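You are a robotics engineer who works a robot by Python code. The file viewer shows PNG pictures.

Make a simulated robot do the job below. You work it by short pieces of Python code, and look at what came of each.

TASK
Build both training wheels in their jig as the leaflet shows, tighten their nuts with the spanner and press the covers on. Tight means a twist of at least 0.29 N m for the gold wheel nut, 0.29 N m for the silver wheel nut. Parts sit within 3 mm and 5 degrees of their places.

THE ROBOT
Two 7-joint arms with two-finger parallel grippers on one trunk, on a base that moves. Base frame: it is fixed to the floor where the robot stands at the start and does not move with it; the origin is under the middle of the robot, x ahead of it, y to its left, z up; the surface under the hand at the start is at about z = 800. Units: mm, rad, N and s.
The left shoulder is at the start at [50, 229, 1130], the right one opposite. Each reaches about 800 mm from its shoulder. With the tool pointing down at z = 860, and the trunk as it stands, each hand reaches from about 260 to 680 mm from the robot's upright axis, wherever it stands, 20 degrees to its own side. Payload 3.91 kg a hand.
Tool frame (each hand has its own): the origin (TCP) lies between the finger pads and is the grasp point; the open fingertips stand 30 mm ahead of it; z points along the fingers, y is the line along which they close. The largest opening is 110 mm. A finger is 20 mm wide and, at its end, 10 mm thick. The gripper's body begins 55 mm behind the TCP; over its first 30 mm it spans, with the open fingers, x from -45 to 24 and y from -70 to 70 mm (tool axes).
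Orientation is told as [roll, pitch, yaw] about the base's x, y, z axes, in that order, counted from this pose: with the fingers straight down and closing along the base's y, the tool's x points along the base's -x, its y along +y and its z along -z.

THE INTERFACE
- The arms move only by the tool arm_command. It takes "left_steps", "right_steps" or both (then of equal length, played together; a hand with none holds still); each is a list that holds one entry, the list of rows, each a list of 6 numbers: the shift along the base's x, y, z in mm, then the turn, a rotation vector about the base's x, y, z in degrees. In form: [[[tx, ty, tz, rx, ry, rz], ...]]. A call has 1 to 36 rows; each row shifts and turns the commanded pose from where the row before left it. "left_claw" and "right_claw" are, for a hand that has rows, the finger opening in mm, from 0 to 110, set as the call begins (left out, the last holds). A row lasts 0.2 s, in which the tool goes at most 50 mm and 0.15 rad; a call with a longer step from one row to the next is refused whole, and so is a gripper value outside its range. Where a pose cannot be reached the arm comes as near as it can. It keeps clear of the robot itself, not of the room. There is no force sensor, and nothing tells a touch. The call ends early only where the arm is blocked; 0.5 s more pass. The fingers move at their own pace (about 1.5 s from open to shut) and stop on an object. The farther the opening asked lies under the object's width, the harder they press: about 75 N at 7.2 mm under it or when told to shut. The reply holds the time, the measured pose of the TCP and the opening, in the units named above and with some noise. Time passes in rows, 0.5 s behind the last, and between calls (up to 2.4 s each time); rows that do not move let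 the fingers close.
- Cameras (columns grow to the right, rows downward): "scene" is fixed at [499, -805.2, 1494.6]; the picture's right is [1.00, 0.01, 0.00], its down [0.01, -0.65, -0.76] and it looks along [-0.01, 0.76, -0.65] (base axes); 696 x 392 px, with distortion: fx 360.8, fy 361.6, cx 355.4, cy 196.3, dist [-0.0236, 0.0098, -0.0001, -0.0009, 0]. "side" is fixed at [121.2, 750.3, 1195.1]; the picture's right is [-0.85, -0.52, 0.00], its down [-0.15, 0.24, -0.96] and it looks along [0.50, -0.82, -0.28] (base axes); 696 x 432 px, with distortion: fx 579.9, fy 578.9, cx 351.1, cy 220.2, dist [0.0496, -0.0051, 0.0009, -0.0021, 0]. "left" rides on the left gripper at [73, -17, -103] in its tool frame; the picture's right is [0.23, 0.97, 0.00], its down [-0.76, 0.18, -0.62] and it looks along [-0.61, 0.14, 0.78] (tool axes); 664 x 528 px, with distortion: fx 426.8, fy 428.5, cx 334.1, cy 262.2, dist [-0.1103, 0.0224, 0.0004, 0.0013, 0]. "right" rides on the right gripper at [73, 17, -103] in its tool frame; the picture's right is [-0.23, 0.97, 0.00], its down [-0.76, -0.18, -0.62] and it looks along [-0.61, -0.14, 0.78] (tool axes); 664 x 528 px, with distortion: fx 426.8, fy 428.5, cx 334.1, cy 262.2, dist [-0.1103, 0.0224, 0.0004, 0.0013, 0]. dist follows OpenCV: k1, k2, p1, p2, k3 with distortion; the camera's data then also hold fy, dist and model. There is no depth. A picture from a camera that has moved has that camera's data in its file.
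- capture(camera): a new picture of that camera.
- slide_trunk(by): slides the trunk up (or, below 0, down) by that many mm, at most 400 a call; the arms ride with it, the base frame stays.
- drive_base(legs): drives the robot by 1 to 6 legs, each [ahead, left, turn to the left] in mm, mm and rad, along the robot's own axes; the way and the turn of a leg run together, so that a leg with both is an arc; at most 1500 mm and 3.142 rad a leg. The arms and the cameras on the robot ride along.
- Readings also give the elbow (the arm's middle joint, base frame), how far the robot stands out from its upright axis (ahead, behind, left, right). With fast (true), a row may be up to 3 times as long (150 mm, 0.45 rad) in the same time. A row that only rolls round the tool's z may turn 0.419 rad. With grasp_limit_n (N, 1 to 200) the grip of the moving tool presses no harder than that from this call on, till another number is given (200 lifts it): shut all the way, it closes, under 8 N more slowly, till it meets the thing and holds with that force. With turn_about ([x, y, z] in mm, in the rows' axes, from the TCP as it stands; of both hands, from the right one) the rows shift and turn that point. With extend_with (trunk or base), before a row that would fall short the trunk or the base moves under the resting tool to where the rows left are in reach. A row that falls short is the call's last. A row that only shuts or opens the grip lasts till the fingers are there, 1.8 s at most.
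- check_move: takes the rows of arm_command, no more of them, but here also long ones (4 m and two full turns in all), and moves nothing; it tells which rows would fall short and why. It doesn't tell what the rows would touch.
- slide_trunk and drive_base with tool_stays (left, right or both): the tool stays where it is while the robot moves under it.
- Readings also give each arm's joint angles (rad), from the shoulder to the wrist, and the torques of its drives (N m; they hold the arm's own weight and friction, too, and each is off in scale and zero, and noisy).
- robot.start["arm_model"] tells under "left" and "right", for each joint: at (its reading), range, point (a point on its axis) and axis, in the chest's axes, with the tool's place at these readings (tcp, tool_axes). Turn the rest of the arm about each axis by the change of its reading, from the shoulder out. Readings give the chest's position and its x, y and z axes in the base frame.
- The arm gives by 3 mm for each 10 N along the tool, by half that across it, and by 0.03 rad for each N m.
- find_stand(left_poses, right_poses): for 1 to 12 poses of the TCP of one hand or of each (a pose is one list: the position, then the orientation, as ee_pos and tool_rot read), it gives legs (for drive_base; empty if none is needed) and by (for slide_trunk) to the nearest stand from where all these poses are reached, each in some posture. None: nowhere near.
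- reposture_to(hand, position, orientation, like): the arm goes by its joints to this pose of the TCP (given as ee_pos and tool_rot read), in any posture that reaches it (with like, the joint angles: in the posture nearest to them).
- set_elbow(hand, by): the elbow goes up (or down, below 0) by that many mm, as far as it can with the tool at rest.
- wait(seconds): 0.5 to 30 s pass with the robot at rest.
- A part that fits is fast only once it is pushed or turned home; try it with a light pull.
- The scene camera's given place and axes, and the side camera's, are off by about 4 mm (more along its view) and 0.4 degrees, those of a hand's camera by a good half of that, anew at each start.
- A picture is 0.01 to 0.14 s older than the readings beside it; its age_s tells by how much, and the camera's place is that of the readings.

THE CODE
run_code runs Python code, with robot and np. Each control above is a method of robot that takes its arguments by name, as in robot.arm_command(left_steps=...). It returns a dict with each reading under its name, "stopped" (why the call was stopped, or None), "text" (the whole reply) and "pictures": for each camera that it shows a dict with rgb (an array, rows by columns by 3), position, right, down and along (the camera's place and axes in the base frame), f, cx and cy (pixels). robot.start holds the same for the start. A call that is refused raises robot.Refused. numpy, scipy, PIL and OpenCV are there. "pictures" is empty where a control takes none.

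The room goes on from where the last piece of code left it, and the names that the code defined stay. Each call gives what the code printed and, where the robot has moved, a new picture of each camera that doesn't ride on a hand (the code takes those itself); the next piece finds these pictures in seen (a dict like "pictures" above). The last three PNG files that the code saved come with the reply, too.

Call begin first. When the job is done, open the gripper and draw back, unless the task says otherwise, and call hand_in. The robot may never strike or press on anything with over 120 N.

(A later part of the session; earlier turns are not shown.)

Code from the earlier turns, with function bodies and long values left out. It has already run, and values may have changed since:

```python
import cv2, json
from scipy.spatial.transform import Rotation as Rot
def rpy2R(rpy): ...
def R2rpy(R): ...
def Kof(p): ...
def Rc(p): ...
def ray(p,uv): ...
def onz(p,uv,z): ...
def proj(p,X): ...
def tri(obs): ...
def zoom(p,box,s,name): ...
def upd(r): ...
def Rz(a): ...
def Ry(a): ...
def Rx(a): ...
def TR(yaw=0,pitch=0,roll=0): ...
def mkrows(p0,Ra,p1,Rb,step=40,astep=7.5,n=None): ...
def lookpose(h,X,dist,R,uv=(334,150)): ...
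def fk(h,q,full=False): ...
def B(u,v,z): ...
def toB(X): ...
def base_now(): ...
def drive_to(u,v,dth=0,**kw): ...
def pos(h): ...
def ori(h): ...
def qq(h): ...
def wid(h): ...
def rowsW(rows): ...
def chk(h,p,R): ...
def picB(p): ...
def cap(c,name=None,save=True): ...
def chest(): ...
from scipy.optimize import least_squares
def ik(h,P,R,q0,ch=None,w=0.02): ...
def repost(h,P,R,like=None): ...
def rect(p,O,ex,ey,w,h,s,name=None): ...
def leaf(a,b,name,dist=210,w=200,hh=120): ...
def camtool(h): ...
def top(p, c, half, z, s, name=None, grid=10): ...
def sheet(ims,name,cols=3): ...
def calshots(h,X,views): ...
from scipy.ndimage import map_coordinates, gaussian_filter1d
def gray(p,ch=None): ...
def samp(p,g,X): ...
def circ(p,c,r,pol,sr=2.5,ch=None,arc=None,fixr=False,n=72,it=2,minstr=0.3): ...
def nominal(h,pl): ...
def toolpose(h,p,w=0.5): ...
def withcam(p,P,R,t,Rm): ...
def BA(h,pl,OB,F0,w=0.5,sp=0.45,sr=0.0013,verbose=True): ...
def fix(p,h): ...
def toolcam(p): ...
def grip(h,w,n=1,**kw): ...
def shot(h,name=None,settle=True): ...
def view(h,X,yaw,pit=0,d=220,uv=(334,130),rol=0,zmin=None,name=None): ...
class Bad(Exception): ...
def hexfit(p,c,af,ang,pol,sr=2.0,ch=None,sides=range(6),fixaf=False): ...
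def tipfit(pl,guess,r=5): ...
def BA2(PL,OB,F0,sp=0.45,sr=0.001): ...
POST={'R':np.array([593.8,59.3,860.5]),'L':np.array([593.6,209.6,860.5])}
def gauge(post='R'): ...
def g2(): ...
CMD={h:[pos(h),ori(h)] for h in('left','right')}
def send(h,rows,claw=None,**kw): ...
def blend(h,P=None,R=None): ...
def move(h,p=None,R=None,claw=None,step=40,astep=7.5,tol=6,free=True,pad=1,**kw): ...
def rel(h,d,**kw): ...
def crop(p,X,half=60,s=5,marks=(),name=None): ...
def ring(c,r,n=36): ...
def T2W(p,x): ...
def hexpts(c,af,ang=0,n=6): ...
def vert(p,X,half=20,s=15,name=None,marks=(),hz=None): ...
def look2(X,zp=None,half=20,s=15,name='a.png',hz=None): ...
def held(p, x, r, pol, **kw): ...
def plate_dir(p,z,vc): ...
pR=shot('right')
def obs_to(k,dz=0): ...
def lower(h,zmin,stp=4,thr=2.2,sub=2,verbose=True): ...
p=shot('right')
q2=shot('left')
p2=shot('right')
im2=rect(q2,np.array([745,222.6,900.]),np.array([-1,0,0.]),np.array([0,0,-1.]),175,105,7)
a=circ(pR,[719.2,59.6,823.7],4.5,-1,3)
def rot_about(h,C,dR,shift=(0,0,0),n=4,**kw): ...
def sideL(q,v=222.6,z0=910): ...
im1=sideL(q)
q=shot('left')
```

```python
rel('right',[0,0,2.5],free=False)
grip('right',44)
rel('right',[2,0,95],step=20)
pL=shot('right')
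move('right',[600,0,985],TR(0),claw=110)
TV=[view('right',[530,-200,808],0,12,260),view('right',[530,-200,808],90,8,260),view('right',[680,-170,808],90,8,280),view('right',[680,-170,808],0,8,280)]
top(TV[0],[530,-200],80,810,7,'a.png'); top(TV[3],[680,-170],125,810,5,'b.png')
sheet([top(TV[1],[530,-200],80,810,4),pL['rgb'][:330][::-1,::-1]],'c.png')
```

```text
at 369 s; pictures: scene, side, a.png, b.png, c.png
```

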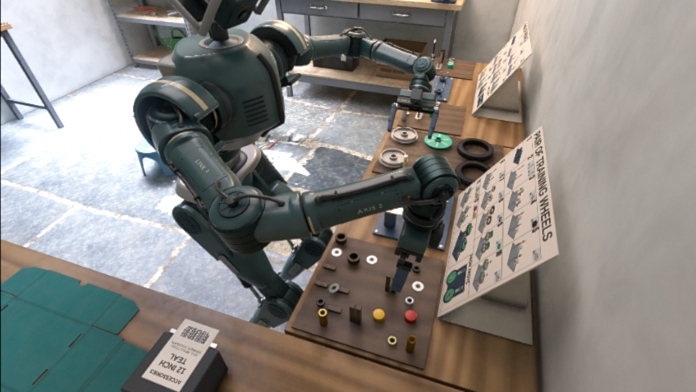

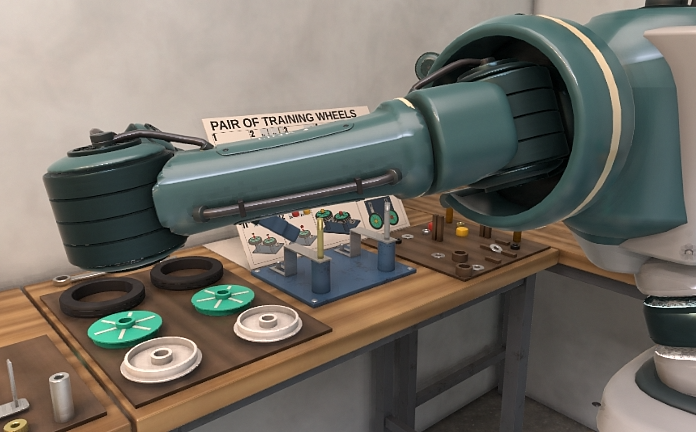

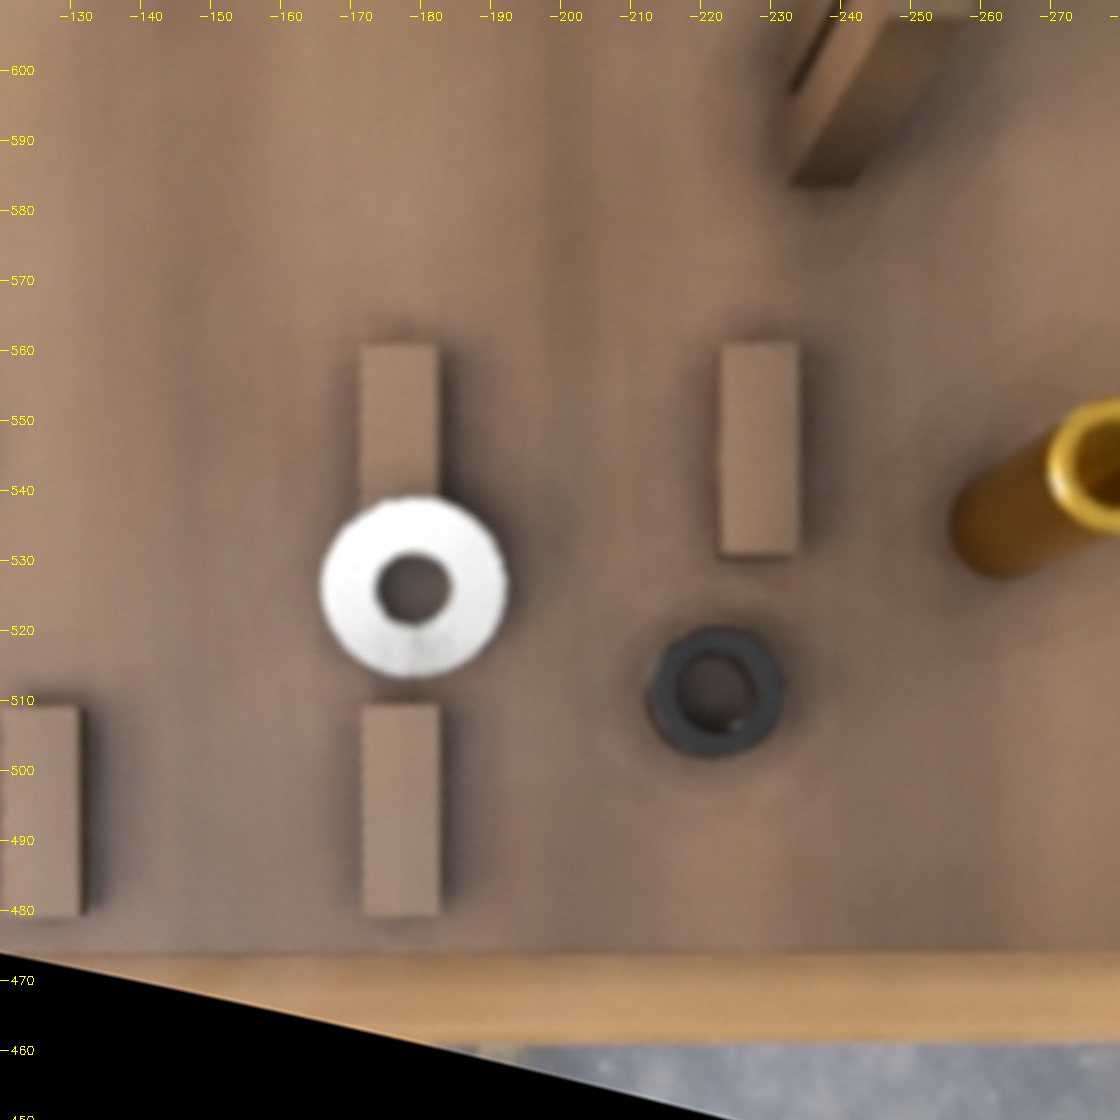

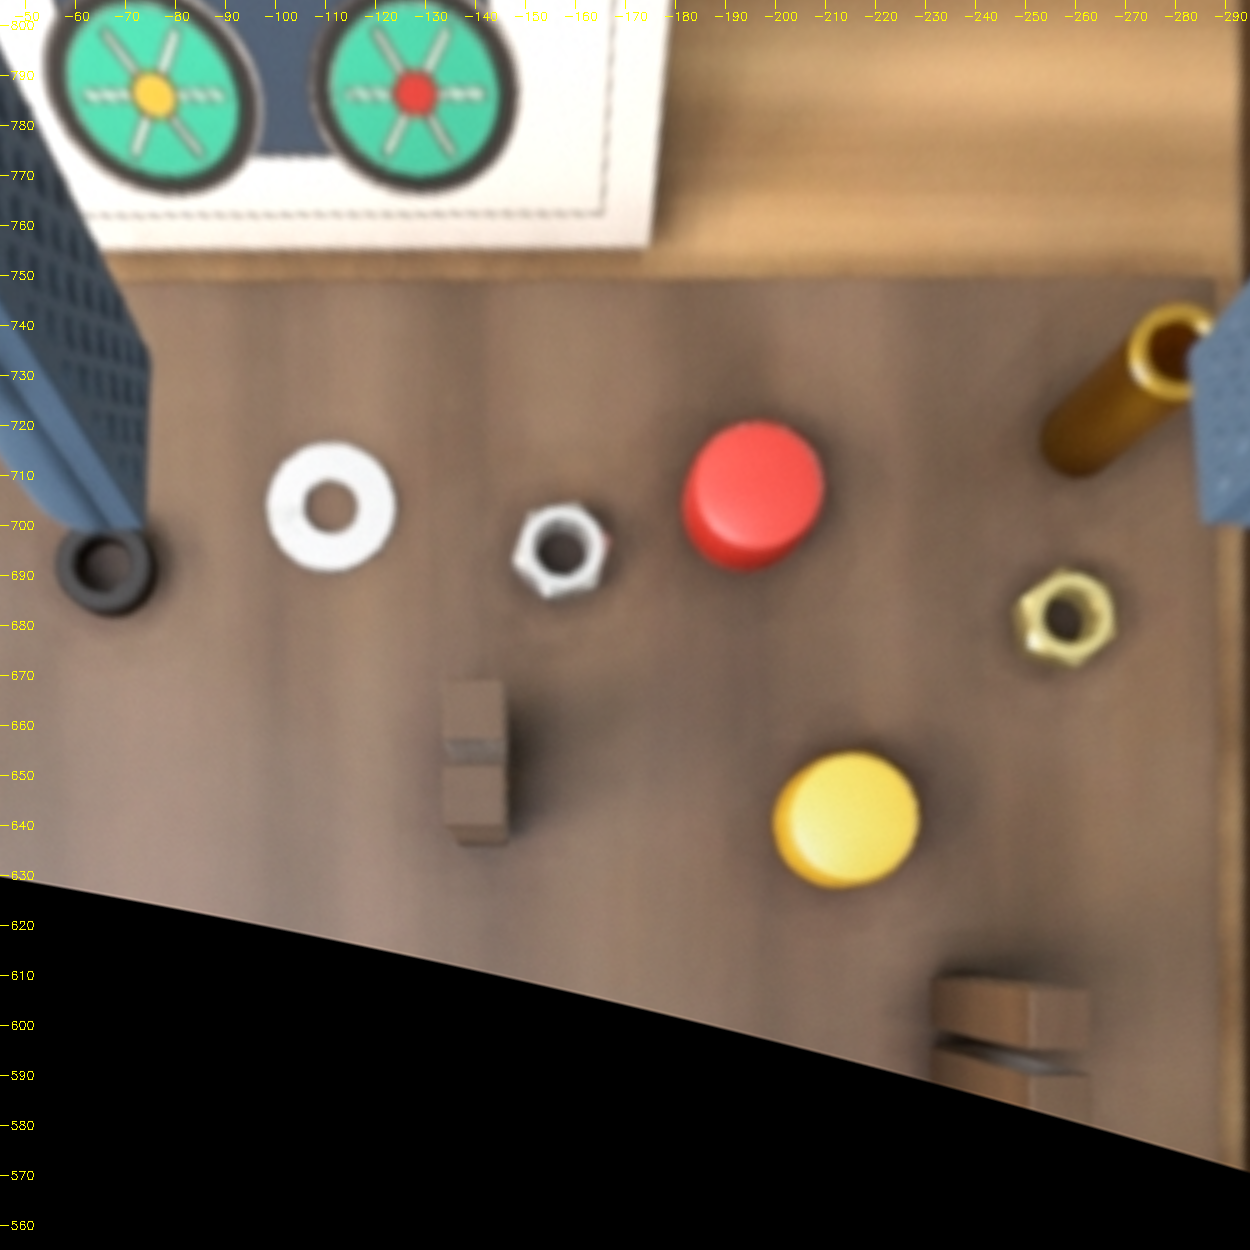

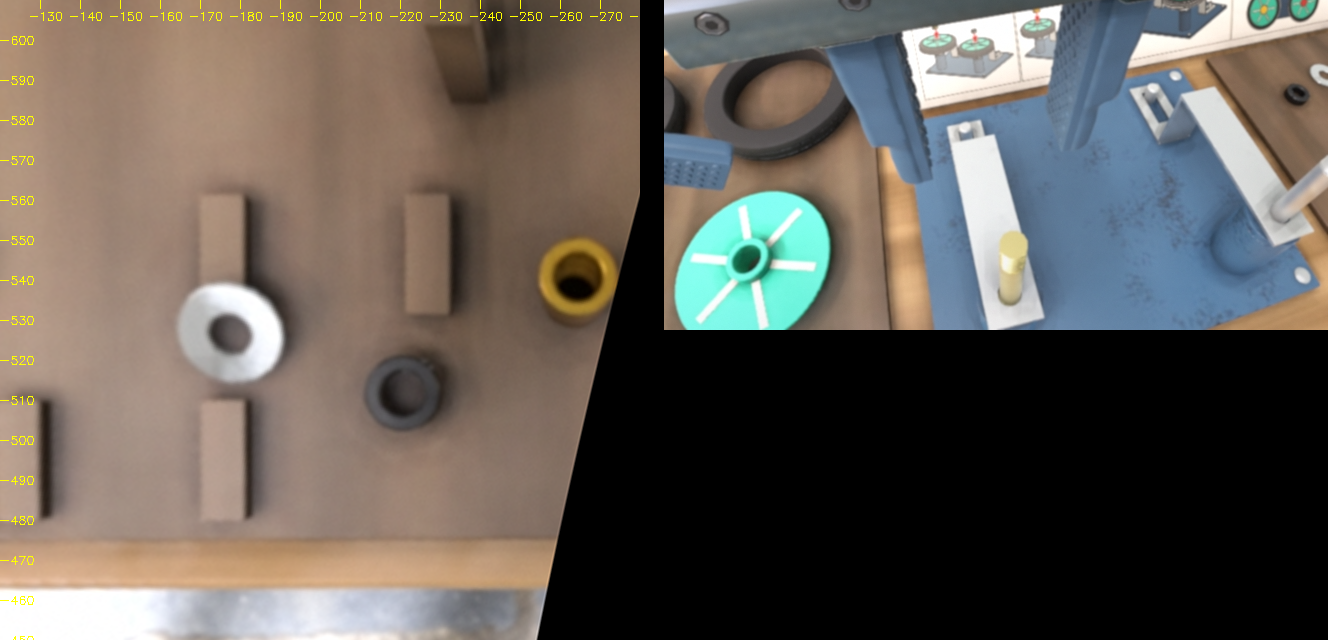

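```python
def avgP(h,n=1):
    return shot(h,settle=False)['P']
move('right',[692,-66.3,900],TR(0),claw=34)
p=shot('right'); a=circ(p,[692,-66.3,813],9,1,2,arc=[(-60,60),(60,110),(250,300)]); b=circ(p,[692,-66.3,813],5.6,-1,1.5); print(a['c'],a['r'],a['inl'],b and (b['c'],b['r'],b['inl']))
im=top(p,[692,-66.3],20,813,15)
move('right',[692,-66.3,846],step=15)
lower('right',830,1.5,thr=2.5)
p=shot('right'); print(p['P'],p['raw']['tcp'])
sheet([im,top(p,[692,-66.3],20,813,15)],'a.png')
```

```text
[691.21 -66.05 813.  ] 9.38798279074183 0.7678571428571429 (array([691.88, -67.35, 813.  ]), np.float64(4.855874909807026), np.float64(0.4583333333333333))
  z 843.5 [-1.09  0.13 -0.81]
  z 842.5 [-0.39 -0.79 -0.33]
  z 840.8 [-0.42 -0.57 -0.52]
  z 839.2 [ 0.51  0.22 -0.59]
  z 837.0 [-0.37 -0.42 -1.25]
  z 836.6 [ 0.93 -0.76 -0.21]
  z 836.1 [ 0.9  -0.63  0.8 ]
  z 835.8 [ 0.35 -0.68  1.96]
move err right [ 1.04 -0.64  3.7 ] [-0.01 -0.03  0.14]
  z 835.8 [ 0.36 -0.68  3.46]
[692.34 -67.05 835.76] [693.02 -67.01 836.  ]
at 377 s; pictures: scene, side, a.png
```

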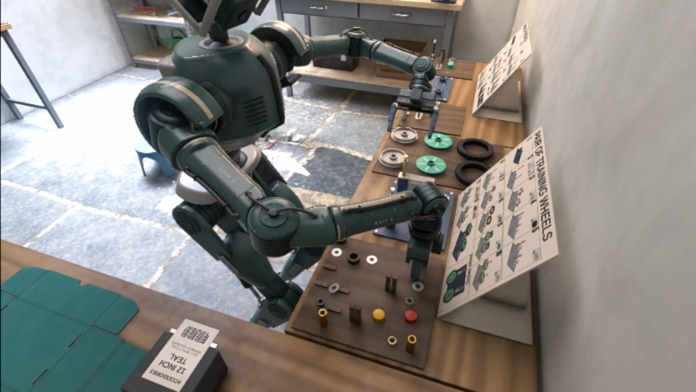

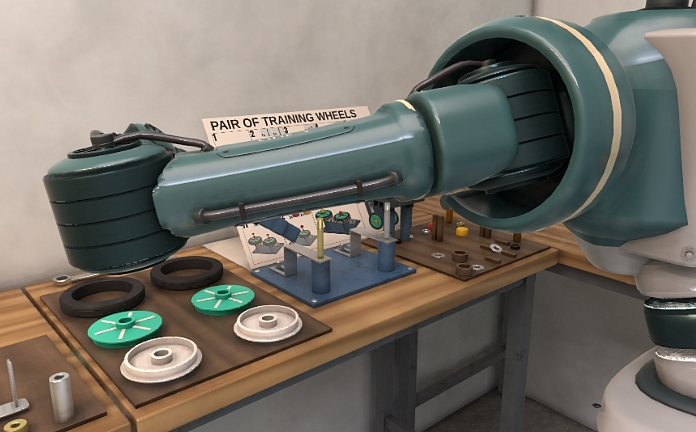

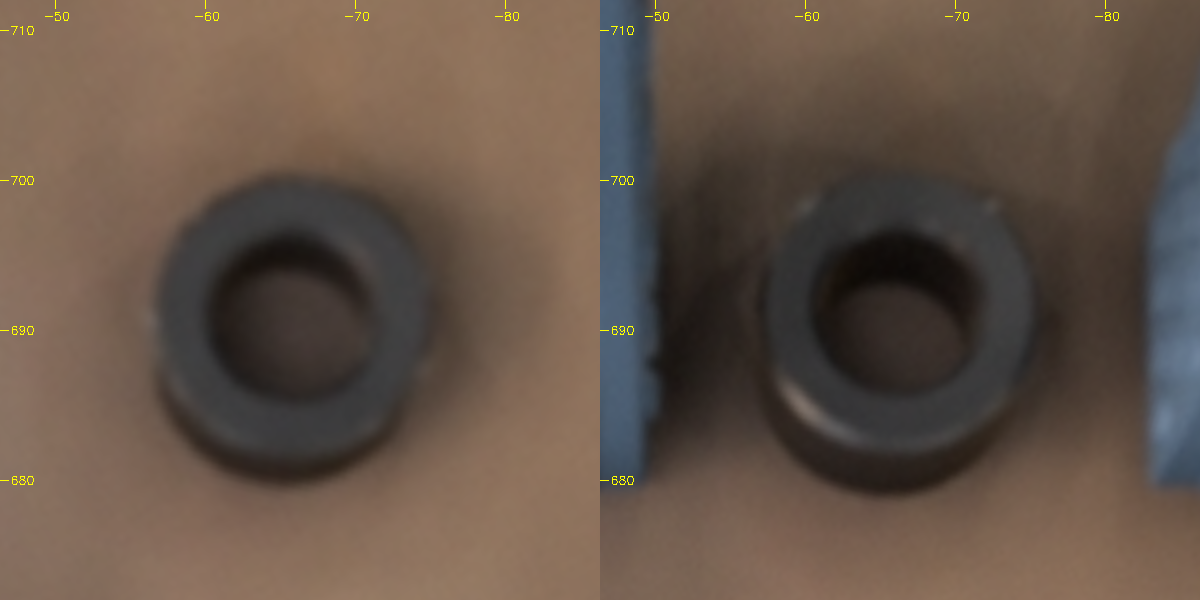

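```python
TIP={k:POST[k]+[0,0,71.8] for k in'RL'}
def circ2(p,c,r,sr=1.5,arc=None,fixr=True,pol=0,ch=None,sig=4):
    """like circ, colour-gradient based, with a grid search for robustness"""
    c=np.array(c,float); im=p['rgb'].astype('f4')
    th=np.radians(np.arange(0,360,5.)) if arc is None else np.radians(np.concatenate([np.arange(a,b+.1,4.) for a,b in arc]))
    D=np.c_[np.cos(th),np.sin(th),0*th]
    t=np.arange(-sr-0.6,sr+0.61,0.05); X=c+(r+t)[None,:,None]*D[:,None,:]
    if ch is None and pol==0:
        G=np.sqrt(sum(gaussian_filter1d(samp(p,im[...,k],X)[0],sig,axis=1,order=1,mode='nearest')**2 for k in range(3)))
    else: G=pol*gaussian_filter1d(samp(p,gray(p,ch),X)[0],sig,axis=1,order=1,mode='nearest')
    G=np.sign(G)*np.abs(G)**0.7
    best=(-1e9,)
    g=np.arange(-sr,sr+.01,0.05); dx,dy=np.meshgrid(g,g); m=dx**2+dy**2<=sr*sr; dx,dy=dx[m],dy[m]
    for dr in([0] if fixr else np.arange(-0.5,0.51,0.05)):
        pr=dx[:,None]*D[:,0]+dy[:,None]*D[:,1]; pe=-dx[:,None]*D[:,1]+dy[:,None]*D[:,0]
        tt=pr+np.sqrt((r+dr)**2-pe**2)-r
        j=np.clip(np.round((tt-t[0])/0.05).astype(int),0,len(t)-1); s=G[np.arange(len(th))[None,:],j].mean(1); i=s.argmax()
        if s[i]>best[0]: best=(s[i],dx[i],dy[i],dr)
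    return dict(c=c+[best[1],best[2],0],r=r+best[3],score=best[0])
def fardir(p,X):
    d=np.array(X)-p['position']; return np.degrees(np.arctan2(d[1],d[0]))
def draw(im,c,half,s,pts,col=(255,0,0)):
    for X in pts: cv2.circle(im,(int(round((c[1]+half-X[1])*s)),int(round((c[0]+half-X[0])*s))),1,col,-1)
    return im
def tiperr(k,hole,h='right',half=14,s=15,rt=4.6,aw=65):
    p=shot(h,settle=False); H=T2W(p,hole); fd=fardir(p,TIP[k])
    a=circ2(p,TIP[k],rt,1.8,arc=[(fd-aw,fd+aw)]); e=a['c']-H
    im=top(p,TIP[k],half,TIP[k][2],s); draw(im,TIP[k],half,s,ring(a['c'],rt,24)); draw(im,TIP[k],half,s,ring(H,5.5,24),(0,255,0))
    print('tip',a['c'],'score %.2f'%a['score'],'err',e,'P-cmd',p['P']-CMD[h][0])
    return e,im,p
def holepic(p,a,half=14,s=15):
    tc=toolcam(p); c=a['c']; O=np.array([c[0]-half,c[1]+half,c[2]])
    im=rect(tc,O,np.array([0,-1,0.]),np.array([1,0,0.]),2*half,2*half,s).copy()
    for X in ring(c,a['r'],24): cv2.circle(im,(int(round((O[1]-X[1])*s)),int(round((X[0]-O[0])*s))),1,(255,0,0),-1)
    return im
move('right',[691.3,-66.3,836.9],free=False)
grip('right',0,grasp_limit_n=20); p1=shot('right'); print(wid('right'),p1['P'])
zt=p1['P'][2]-813.5
rel('right',[0,0,15],step=5); move('right',[680,-66,985],step=30)
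move('right',[620,100,985],TR(45))
p=shot('right'); a=circ2(toolcam(p),[0,0,zt],5.5,2,fixr=False); HOLE=a['c']; print(a); im0=holepic(p,a)
def hover(k,hole,bot,gap,R,h='right',step=15):
    # bot: tool z of the part's underside
    P=TIP[k]+[0,0,gap]-R@np.array([hole[0],hole[1],bot]); move(h,P,R,step=step,pad=2)
hover('L',HOLE,zt+7.5,15,TR(45),step=30); hover('L',HOLE,zt+7.5,2.5,TR(45),step=6)
e,im,p=tiperr('L',HOLE); q=shot('left')
sheet([im0,im,vert(q,TIP['L']+[0,0,3],14,15)],'a.png')
```

```text
18.0 [691.42 -66.85 837.14]
{'c': array([ 1.2 ,  0.2 , 23.64]), 'r': np.float64(5.5), 'score': np.float32(2.4109373)}
tip [592.95 209.3  932.3 ] score 3.78 err [-0.64 -0.42 -9.42] P-cmd [ 0.01  0.13 -0.54]
at 388 s; pictures: scene, side, a.png
```

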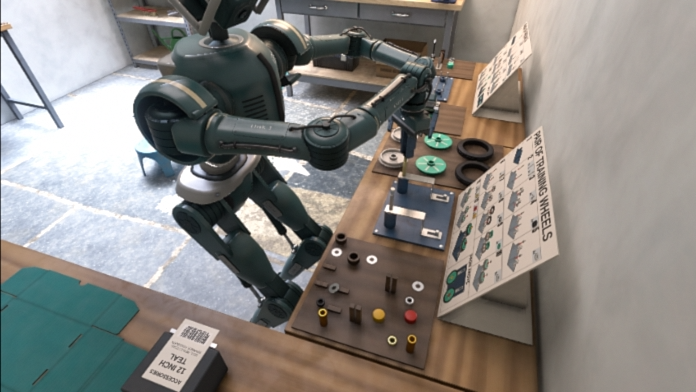

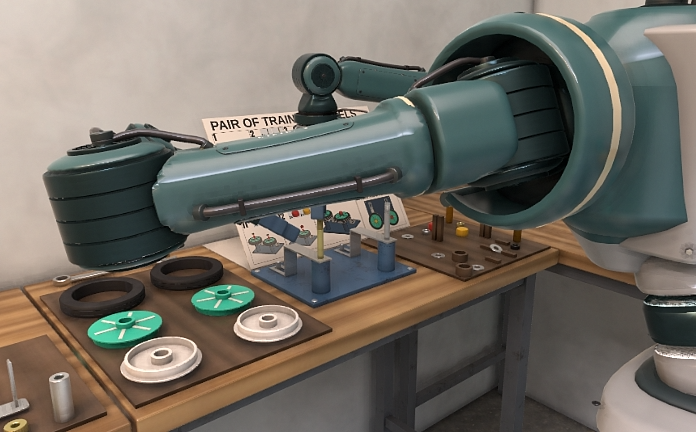

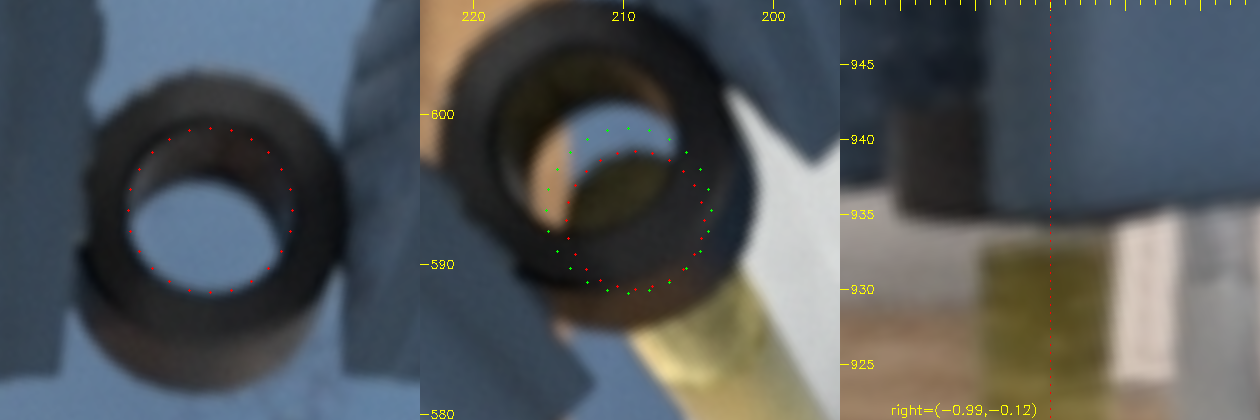

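```python
def slide_on(k,hole,bot,seat,h='right',thr=2.3):
    z0=CMD[h][0][2]
    if lower(h,z0-10,5,thr,sub=2): print('BLOCKED at entry'); return False
    # steer to the post's axis on the way down
    R=CMD[h][1]; P=np.array([*POST[k][:2],seat+4])-R@np.array([hole[0],hole[1],bot]); P0=CMD[h][0].copy()
    for f in(0.33,0.66,1):
        move(h,P0+(P-P0)*f,step=6,free=False,tol=10); p=shot(h,settle=False); e=p['P']-CMD[h][0]; print('  z',round(p['P'][2],1),e)
        if e[2]>thr: print('BLOCKED on the way'); return False
    return True
rel('right',[-0.8,-0.4,0],free=False)
ok=slide_on('L',HOLE,zt+7.5,865)
if ok: print(lower('right',893,1.5,thr=1.6))
p,q=look2(POST['L']+[0,0,10],half=20,s=12)
```

```text
z 960.1 [ 0.03  1.17 -0.77]
  z 955.9 [-0.17 -0.52  0.01]
  z 936.5 [ 0.53 -0.34 -0.98]
  z 919.2 [0.62 0.66 0.12]
  z 901.1 [0.59 0.11 0.93]
  z 899.7 [ 0.28 -0.49  1.01]
  z 896.9 [ 0.87 -0.05 -0.23]
  z 896.8 [ 0.9  -0.42  1.16]
  z 897.2 [-0.08 -0.22  3.06]
True
P [594.51 210.1  897.21] cmd [594.59 210.31 894.14] w 18.0
at 395 s; pictures: scene, side, a.png
```

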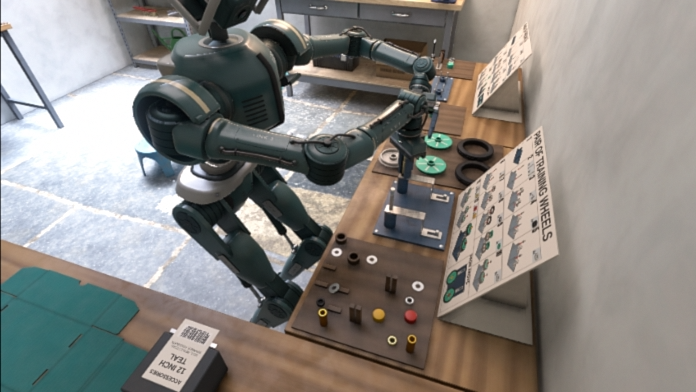

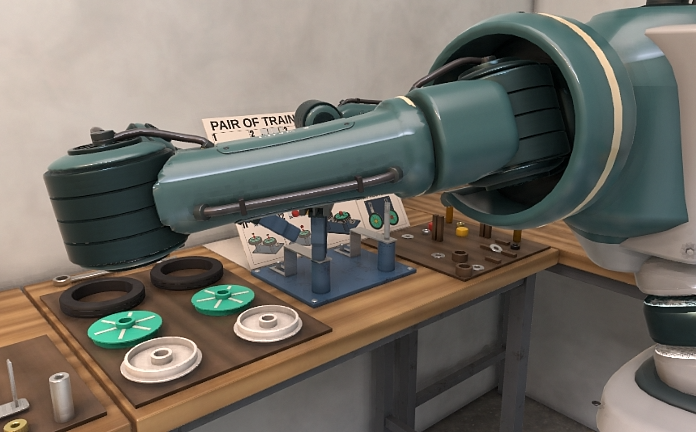

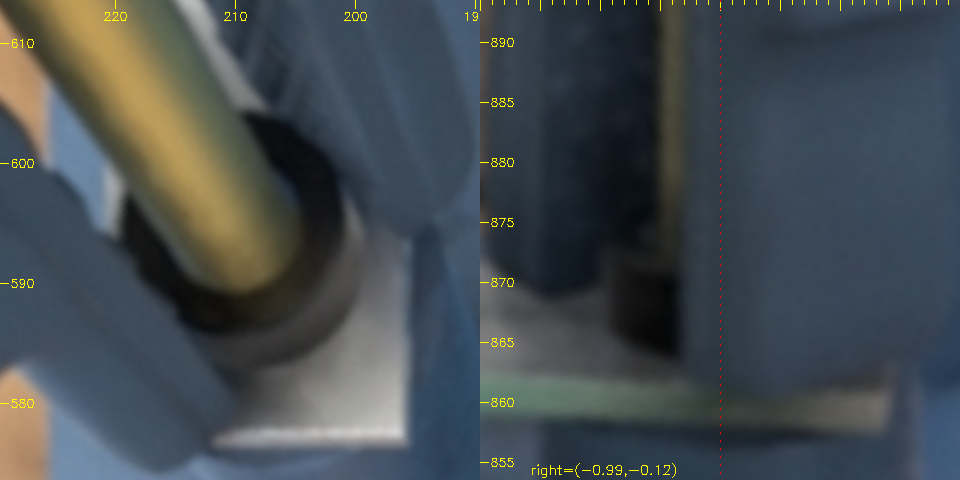

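```python
def release(h,w,up=70,relax=None):
    e=shot(h,settle=False)['P']-CMD[h][0]
    rel(h,[0,0,max(0,e[2]-0.3) if relax is None else relax],free=False)
    grip(h,w); rel(h,[0,0,10],step=5); rel(h,[0,0,up-10],step=20)
def pick_ring(X,r,ztop,w,zg,yaw=0,force=20,pol=1,h='right'):
    R=TR(yaw); move(h,[X[0],X[1],985],R,claw=w); move(h,[X[0],X[1],ztop+48],R,step=30,pad=2)
    p=shot(h,settle=False); fd=fardir(p,[X[0],X[1],ztop]); a=circ2(p,[X[0],X[1],ztop],r,2.0,arc=[(fd-95,fd+95)]); print('part',a,p['P']-CMD[h][0])
    im=top(p,X,16,ztop,12); draw(im,X,16,12,ring(a['c'],r,24))
    off=0.5*(p['P']-CMD[h][0])
    move(h,[a['c'][0]-off[0],a['c'][1]-off[1],zg+3],step=8); move(h,[*CMD[h][0][:2],zg],step=2,free=False,pad=2)
    grip(h,0,grasp_limit_n=force); p1=shot(h); print('w',wid(h),p1['P'])
    rel(h,[0,0,12],step=4); move(h,[*CMD[h][0][:2],985],step=30)
    return p1['P'][2],im
release('right',34,90); qa=shot('left')
move('right',[560,-100,985],TR(0))
obs_to('R')
zP,imA=pick_ring([511.3,-222],9,813.5,30,836.9); zt=zP-813.5
move('right',[620,0,985],TR(75))
p=shot('right'); a=circ2(toolcam(p),[0,0,zt],5.5,2,fixr=False); HOLE=a['c']; print(a); im0=holepic(p,a)
hover('R',HOLE,zt+7.5,15,TR(75),step=30); hover('R',HOLE,zt+7.5,2.5,TR(75),step=6)
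e,im,p=tiperr('R',HOLE); q=shot('left')
sheet([im0,im,vert(q,TIP['R']+[0,0,3],14,15),imA,vert(qa,POST['L']+[0,0,10],14,15)],'a.png')
```

```text
part {'c': array([ 511.9, -221.4,  813.5]), 'r': 9, 'score': np.float32(1.0616785)} [ 0.89  0.04 -1.52]
w 17.0 [ 512.44 -222.19  836.57]
{'c': array([ 0.55,  0.1 , 23.07]), 'r': np.float64(5.8), 'score': np.float32(2.9394965)}
tip [593.85  59.3  932.3 ] score 3.17 err [-0.78  0.44 -9.71] P-cmd [ 0.7  -0.38 -0.25]
at 420 s; pictures: scene, side, a.png
```

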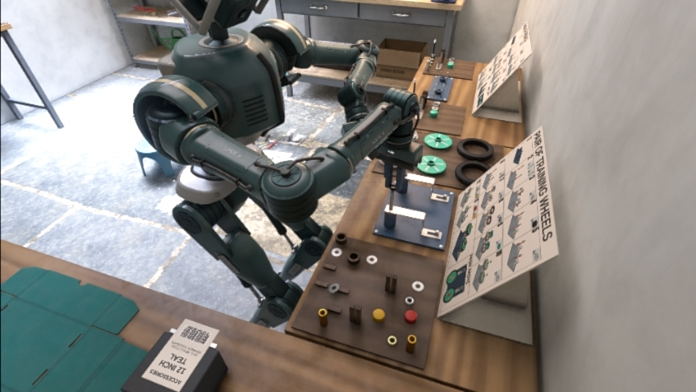

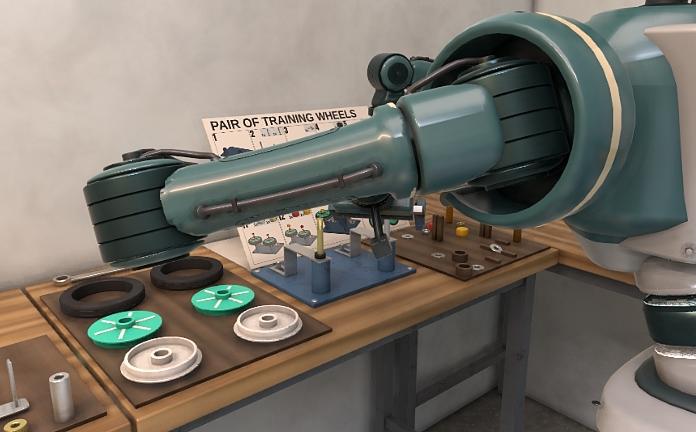

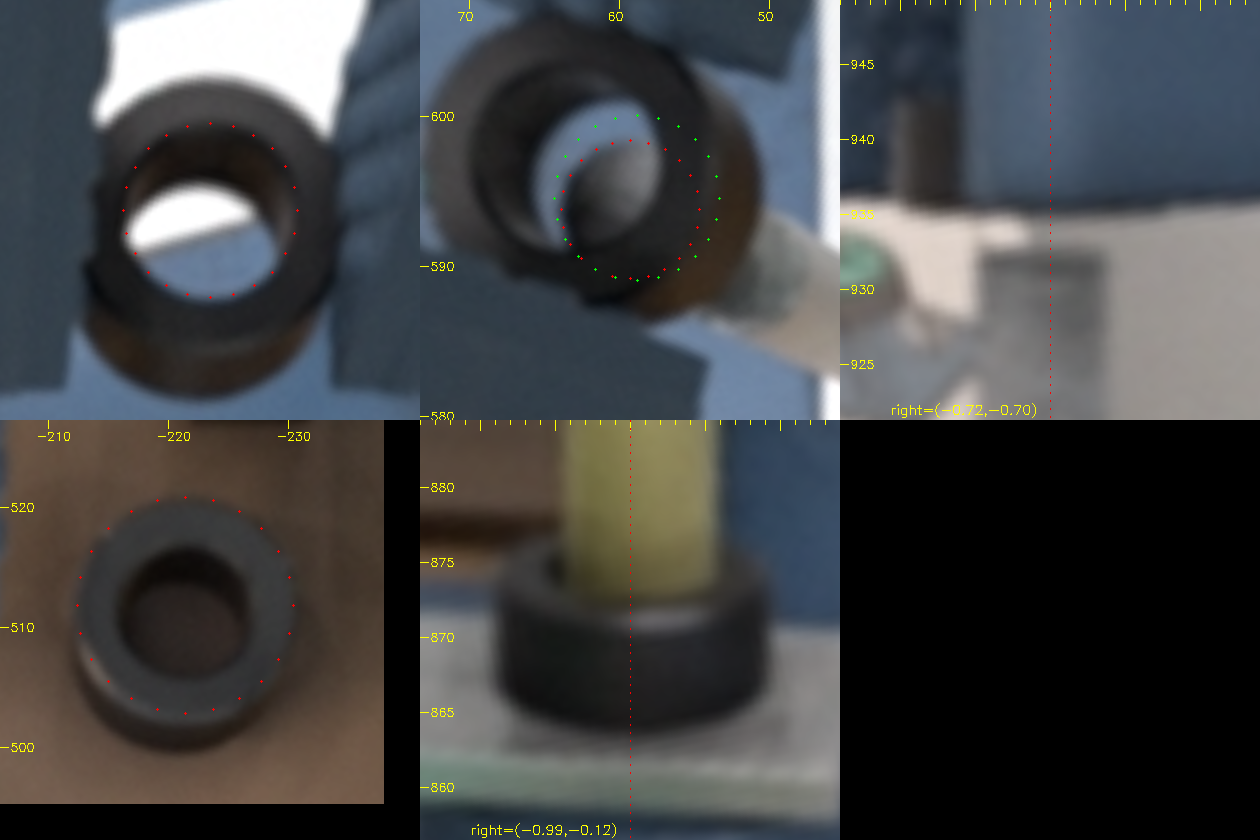

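```python
rel('right',[-1.0,0.1,0],free=False)
ok=slide_on('R',HOLE,zt+7.5,866)
if ok:
    print(lower('right',893,1.5,thr=1.6))
    release('right',34,90); qa=shot('left')
    move('right',[600,-50,985],TR(30))
    X=[703.5,-110.9]; R=TR(0); move('right',[*X,985],R,claw=40); move('right',[*X,856],R,step=30,pad=2)
    p=shot('right'); a=circ(p,[*X,807.6],13,-1,2); print(a['c'],a['r'],a['inl'],p['P']-CMD['right'][0])
    sheet([vert(qa,POST['R']+[0,0,10],14,15),top(p,X,25,807.6,8.4)],'a.png')
```

```text
z 960.2 [ 0.34  0.41 -0.13]
  z 954.0 [-0.09 -0.07 -1.29]
  z 936.5 [ 0.61  0.91 -0.72]
  z 918.7 [ 0.81  1.71 -0.5 ]
  z 900.8 [0.58 0.11 0.24]
  z 898.8 [ 0.19  0.3  -0.27]
  z 897.2 [ 1.08  1.24 -0.37]
  z 895.9 [ 0.84  0.67 -0.13]
  z 895.9 [0.79 0.71 1.28]
  z 895.8 [0.81 0.68 2.75]
True
[ 704.21 -110.27  807.6 ] 12.858770223603056 1.0 [-0.69  1.14 -1.82]
at 438 s; pictures: scene, side, a.png
```

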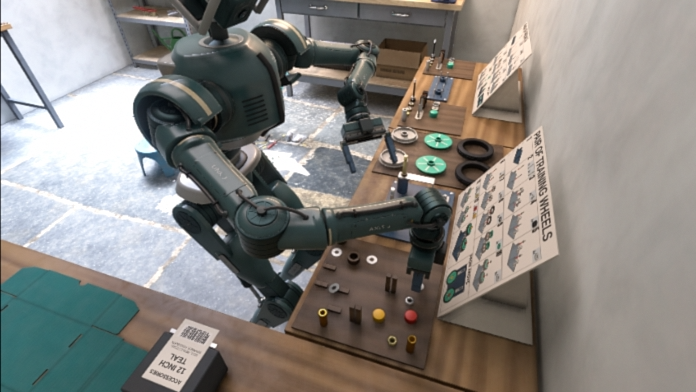

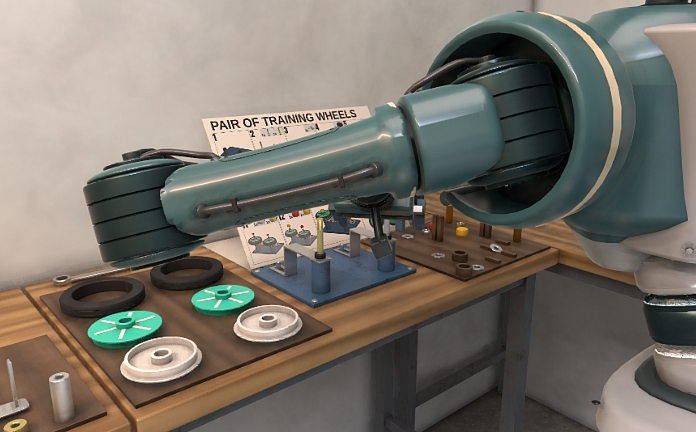

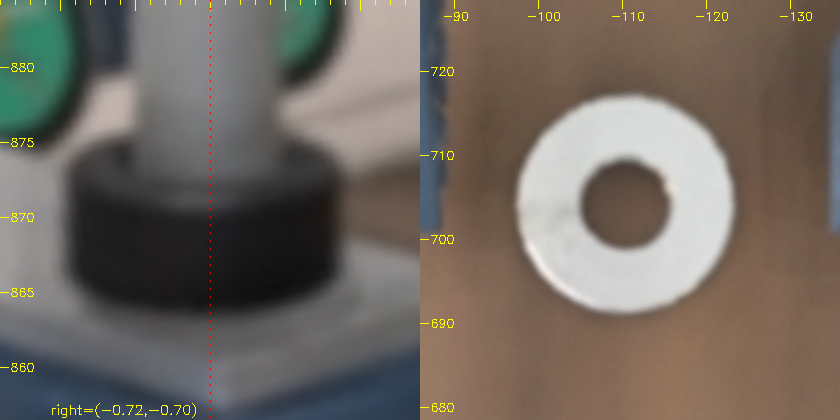

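```python
def grab_washer(X,w=36,force=15,zt=835.2):
    move('right',[X[0],X[1],840],claw=w,step=8); move('right',[*CMD['right'][0][:2],zt],step=1.5,free=False,pad=2)
    p0=shot('right',settle=False); print('down',p0['P'],p0['P']-CMD['right'][0])
    grip('right',0,grasp_limit_n=force); p1=shot('right'); print('w',wid('right'),p1['P'])
    rel('right',[0,0,10],step=2.5); p2=shot('right'); print('w',wid('right'))
    out=[]
    for p in(p0,p1,p2):
        tc=toolcam(p); a=circ2(tc,[0,0,28],5.5,2.5,fixr=False,pol=1); print(a); out.append(holepic(p,a,18,11))
    return out
ims=grab_washer([703.9,-110.7]); sheet(ims,'a.png')
```

```text
down [ 704.13 -110.81  835.22] [ 0.4  -0.21  0.02]
w 23.4 [ 704.21 -111.45  836.17]
w 23.4
{'c': array([-0. ,  0.1, 28. ]), 'r': np.float64(5.4), 'score': np.float32(3.4583652)}
{'c': array([-2.2 ,  0.25, 28.  ]), 'r': np.float64(5.4), 'score': np.float32(3.2308955)}
{'c': array([-1.8,  0.2, 28. ]), 'r': np.float64(5.05), 'score': np.float32(3.5025043)}
at 444 s; pictures: scene, side, a.png
```

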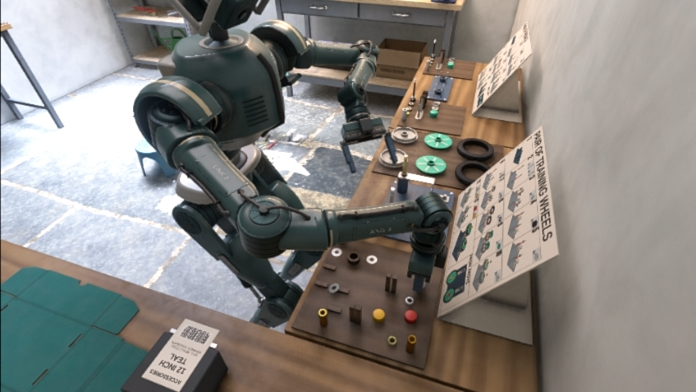

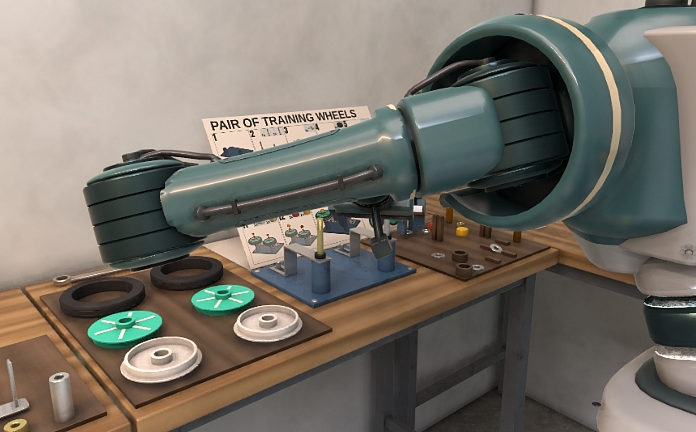

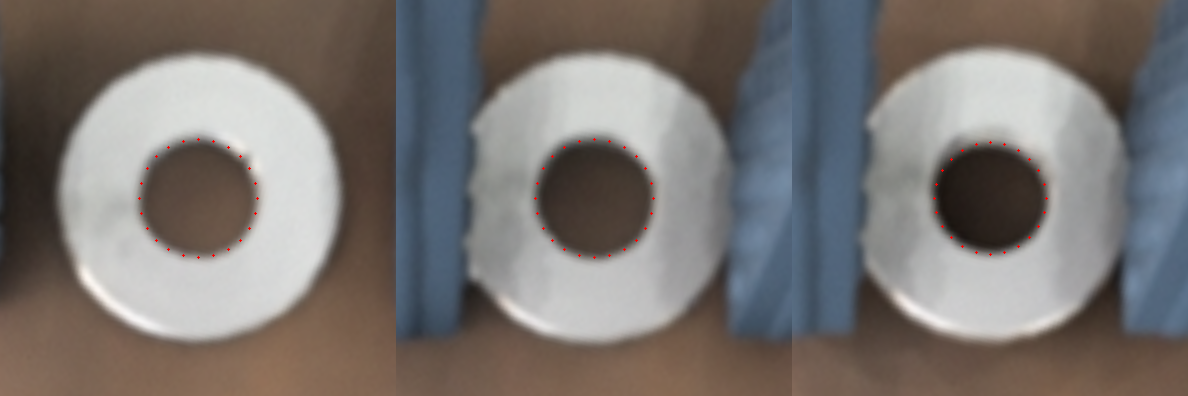

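```python
def washer_hover(k,yaw):
    global HOLE
    move('right',[*CMD['right'][0][:2],985],step=25)
    move('right',[560 if k=='L' else 620,POST[k][1]-60,985],TR(yaw),step=30)
    p=shot('right'); tc=toolcam(p); a=circ2(tc,[-1,0,29],5.3,3,fixr=False,pol=1); b=circ2(tc,a['c'],13,1.5,arc=[(-50,50),(130,230)],fixr=False,pol=-1); print(a,b,wid('right'))
    HOLE=(a['c']+b['c'])/2; im0=holepic(p,b,14,15)
    hover(k,HOLE,30,15,TR(yaw),step=30); hover(k,HOLE,30,3,TR(yaw),step=6)
    e,im,p=tiperr(k,HOLE); q=shot('left')
    sheet([im0,im,vert(q,TIP[k]+[0,0,3],14,15)],'a.png')
    return e
e=washer_hover('R',75)
```

```text
{'c': array([-3.1 ,  0.15, 29.  ]), 'r': np.float64(5.75), 'score': np.float32(2.2118437)} {'c': array([-2.35, -0.1 , 29.  ]), 'r': np.float64(12.5), 'score': np.float32(0.83144385)} 23.4
tip [594.15  58.65 932.3 ] score 2.29 err [ 0.97 -0.3  -4.11] P-cmd [-0.56 -0.44  0.12]
at 451 s; pictures: scene, side, a.png
```

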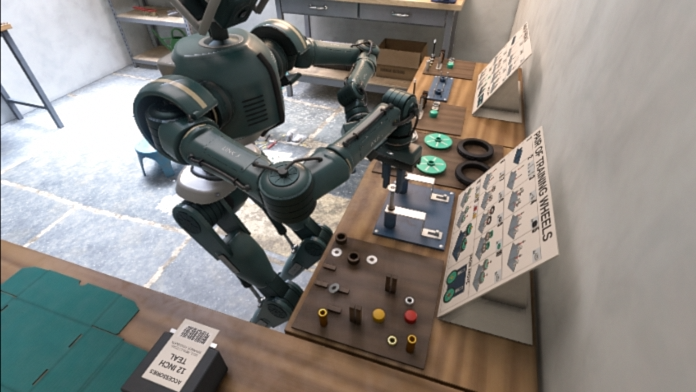

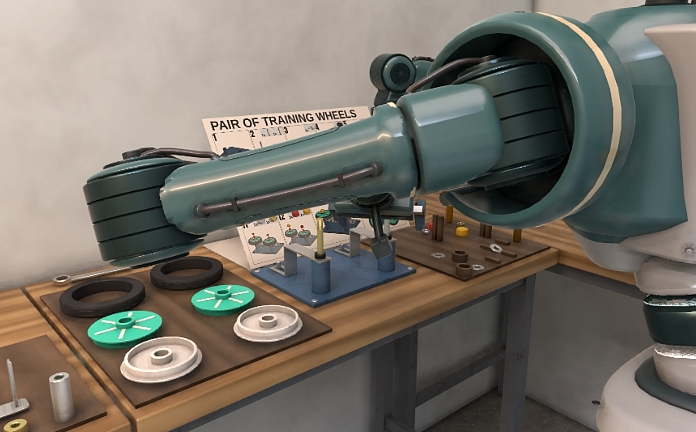

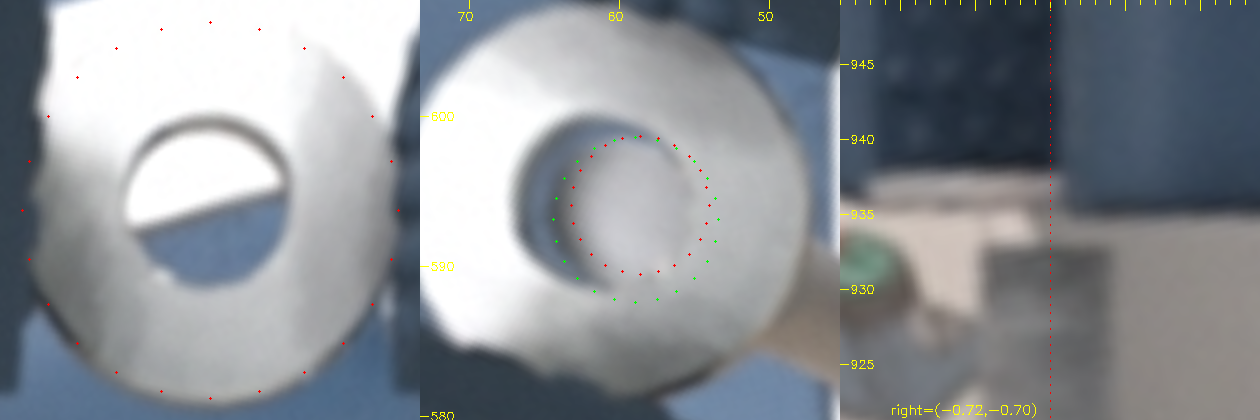

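```python
rel('right',[1.1,0.1,0],free=False)
ok=slide_on('R',HOLE,30,873)
p,q=look2(POST['R']+[0,0,17],half=20,s=12)
```

```text
z 960.2 [ 0.61 -0.63 -0.05]
  z 955.1 [ 0.17 -0.89 -0.18]
  z 940.2 [ 0.74 -0.24  0.84]
  z 924.0 [ 1.1  -0.97  0.58]
  z 906.9 [ 0.84 -0.48 -0.11]
P [593.96  56.16 906.88] cmd [593.12  56.64 907.  ] w 23.4
at 457 s; pictures: scene, side, a.png
```

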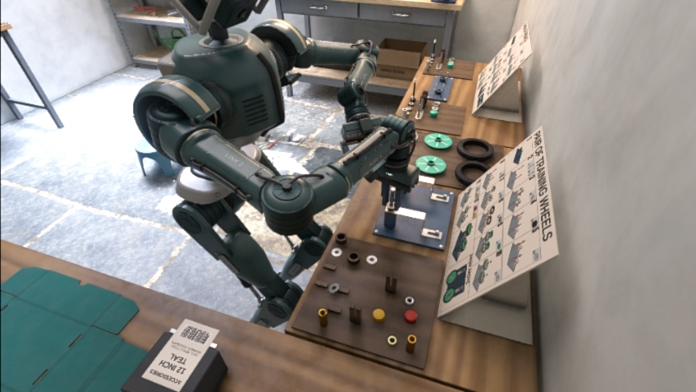

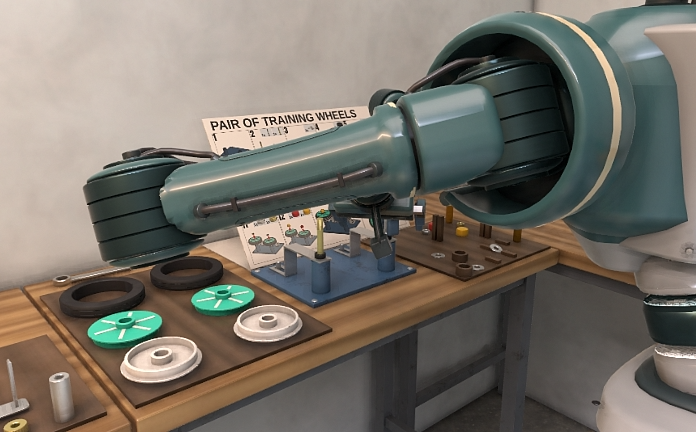

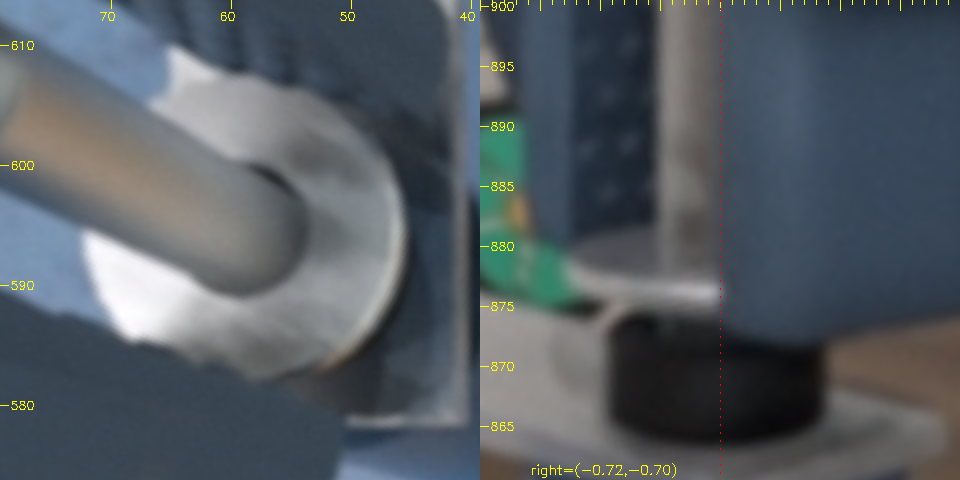

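```python
rel('right',[0,0,-3.3],step=1.5,free=False)
release('right',40,85,relax=0); qa=shot('left')
move('right',[560,-100,985],TR(20),claw=70)
obs_to('L')
WV=[view('right',[526,-178.6,811],y,pt,200,zmin=895) for y,pt in[(0,10),(0,-15),(80,0),(-60,0)]]
def fit3d(pl,c,r,nrm=(0,0,1),pol=-1,sr=1.5,r2=None):
    x=np.r_[c,nrm[0]/nrm[2],nrm[1]/nrm[2]]
    def basis(x):
        n=np.array([x[3],x[4],1.]);n/=np.linalg.norm(n);a=np.cross([0,1,0],n);a/=np.linalg.norm(a);return n,a,np.cross(n,a)
    th=np.linspace(0,2*np.pi,60,endpoint=False)
    for it in range(4):
        n,a,b=basis(x); D=np.cos(th)[:,None]*a+np.sin(th)[:,None]*b; t=np.arange(-sr,sr,0.05); E=[]
        for p in pl:
            v,uv=samp(p,gray(p),x[:3]+(r+t)[None,:,None]*D[:,None,:]); dv=pol*gaussian_filter1d(v,4,axis=1,order=1,mode='nearest'); j=dv.argmax(1); ok=(j>1)&(j<len(t)-2)
            E.append(ray(p,uv[np.arange(60),j][ok]))
        def f(y):
            n,a,b=basis(y); o=[]
            for i,(p,d) in enumerate(zip(pl,E)):
                cc=y[:3]+y[6+3*i:9+3*i]; X=p['position']+d*(((cc-p['position'])@n)/(d@n))[:,None]; o.append(np.linalg.norm(X-cc,axis=1)-y[5])
            return np.r_[np.concatenate(o),y[6:]*0.25]
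        so=least_squares(f,np.r_[x,r,np.zeros(3*len(pl))],loss='soft_l1',f_scale=0.2); x=so.x[:5]
    n=basis(x)[0]; return x[:3],n,so.x[5],np.median(np.abs(so.fun))
c,n,r,res=fit3d(WV,[526.3,-178.6,811.5],13,(-0.3,0,1),sr=2); print(c,n,r,res,np.degrees(np.arccos(n[2])))
sheet([vert(qa,POST['R']+[0,0,10],14,15),crop(WV[2],c,45,4.6),crop(WV[3],c,45,4.6)],'a.png')
```

```text
[ 526.21 -178.17  812.38] [-0.37  0.01  0.93] 12.96469953593848 0.06015593642634531 21.917251974612668
at 479 s; pictures: scene, side, a.png
```

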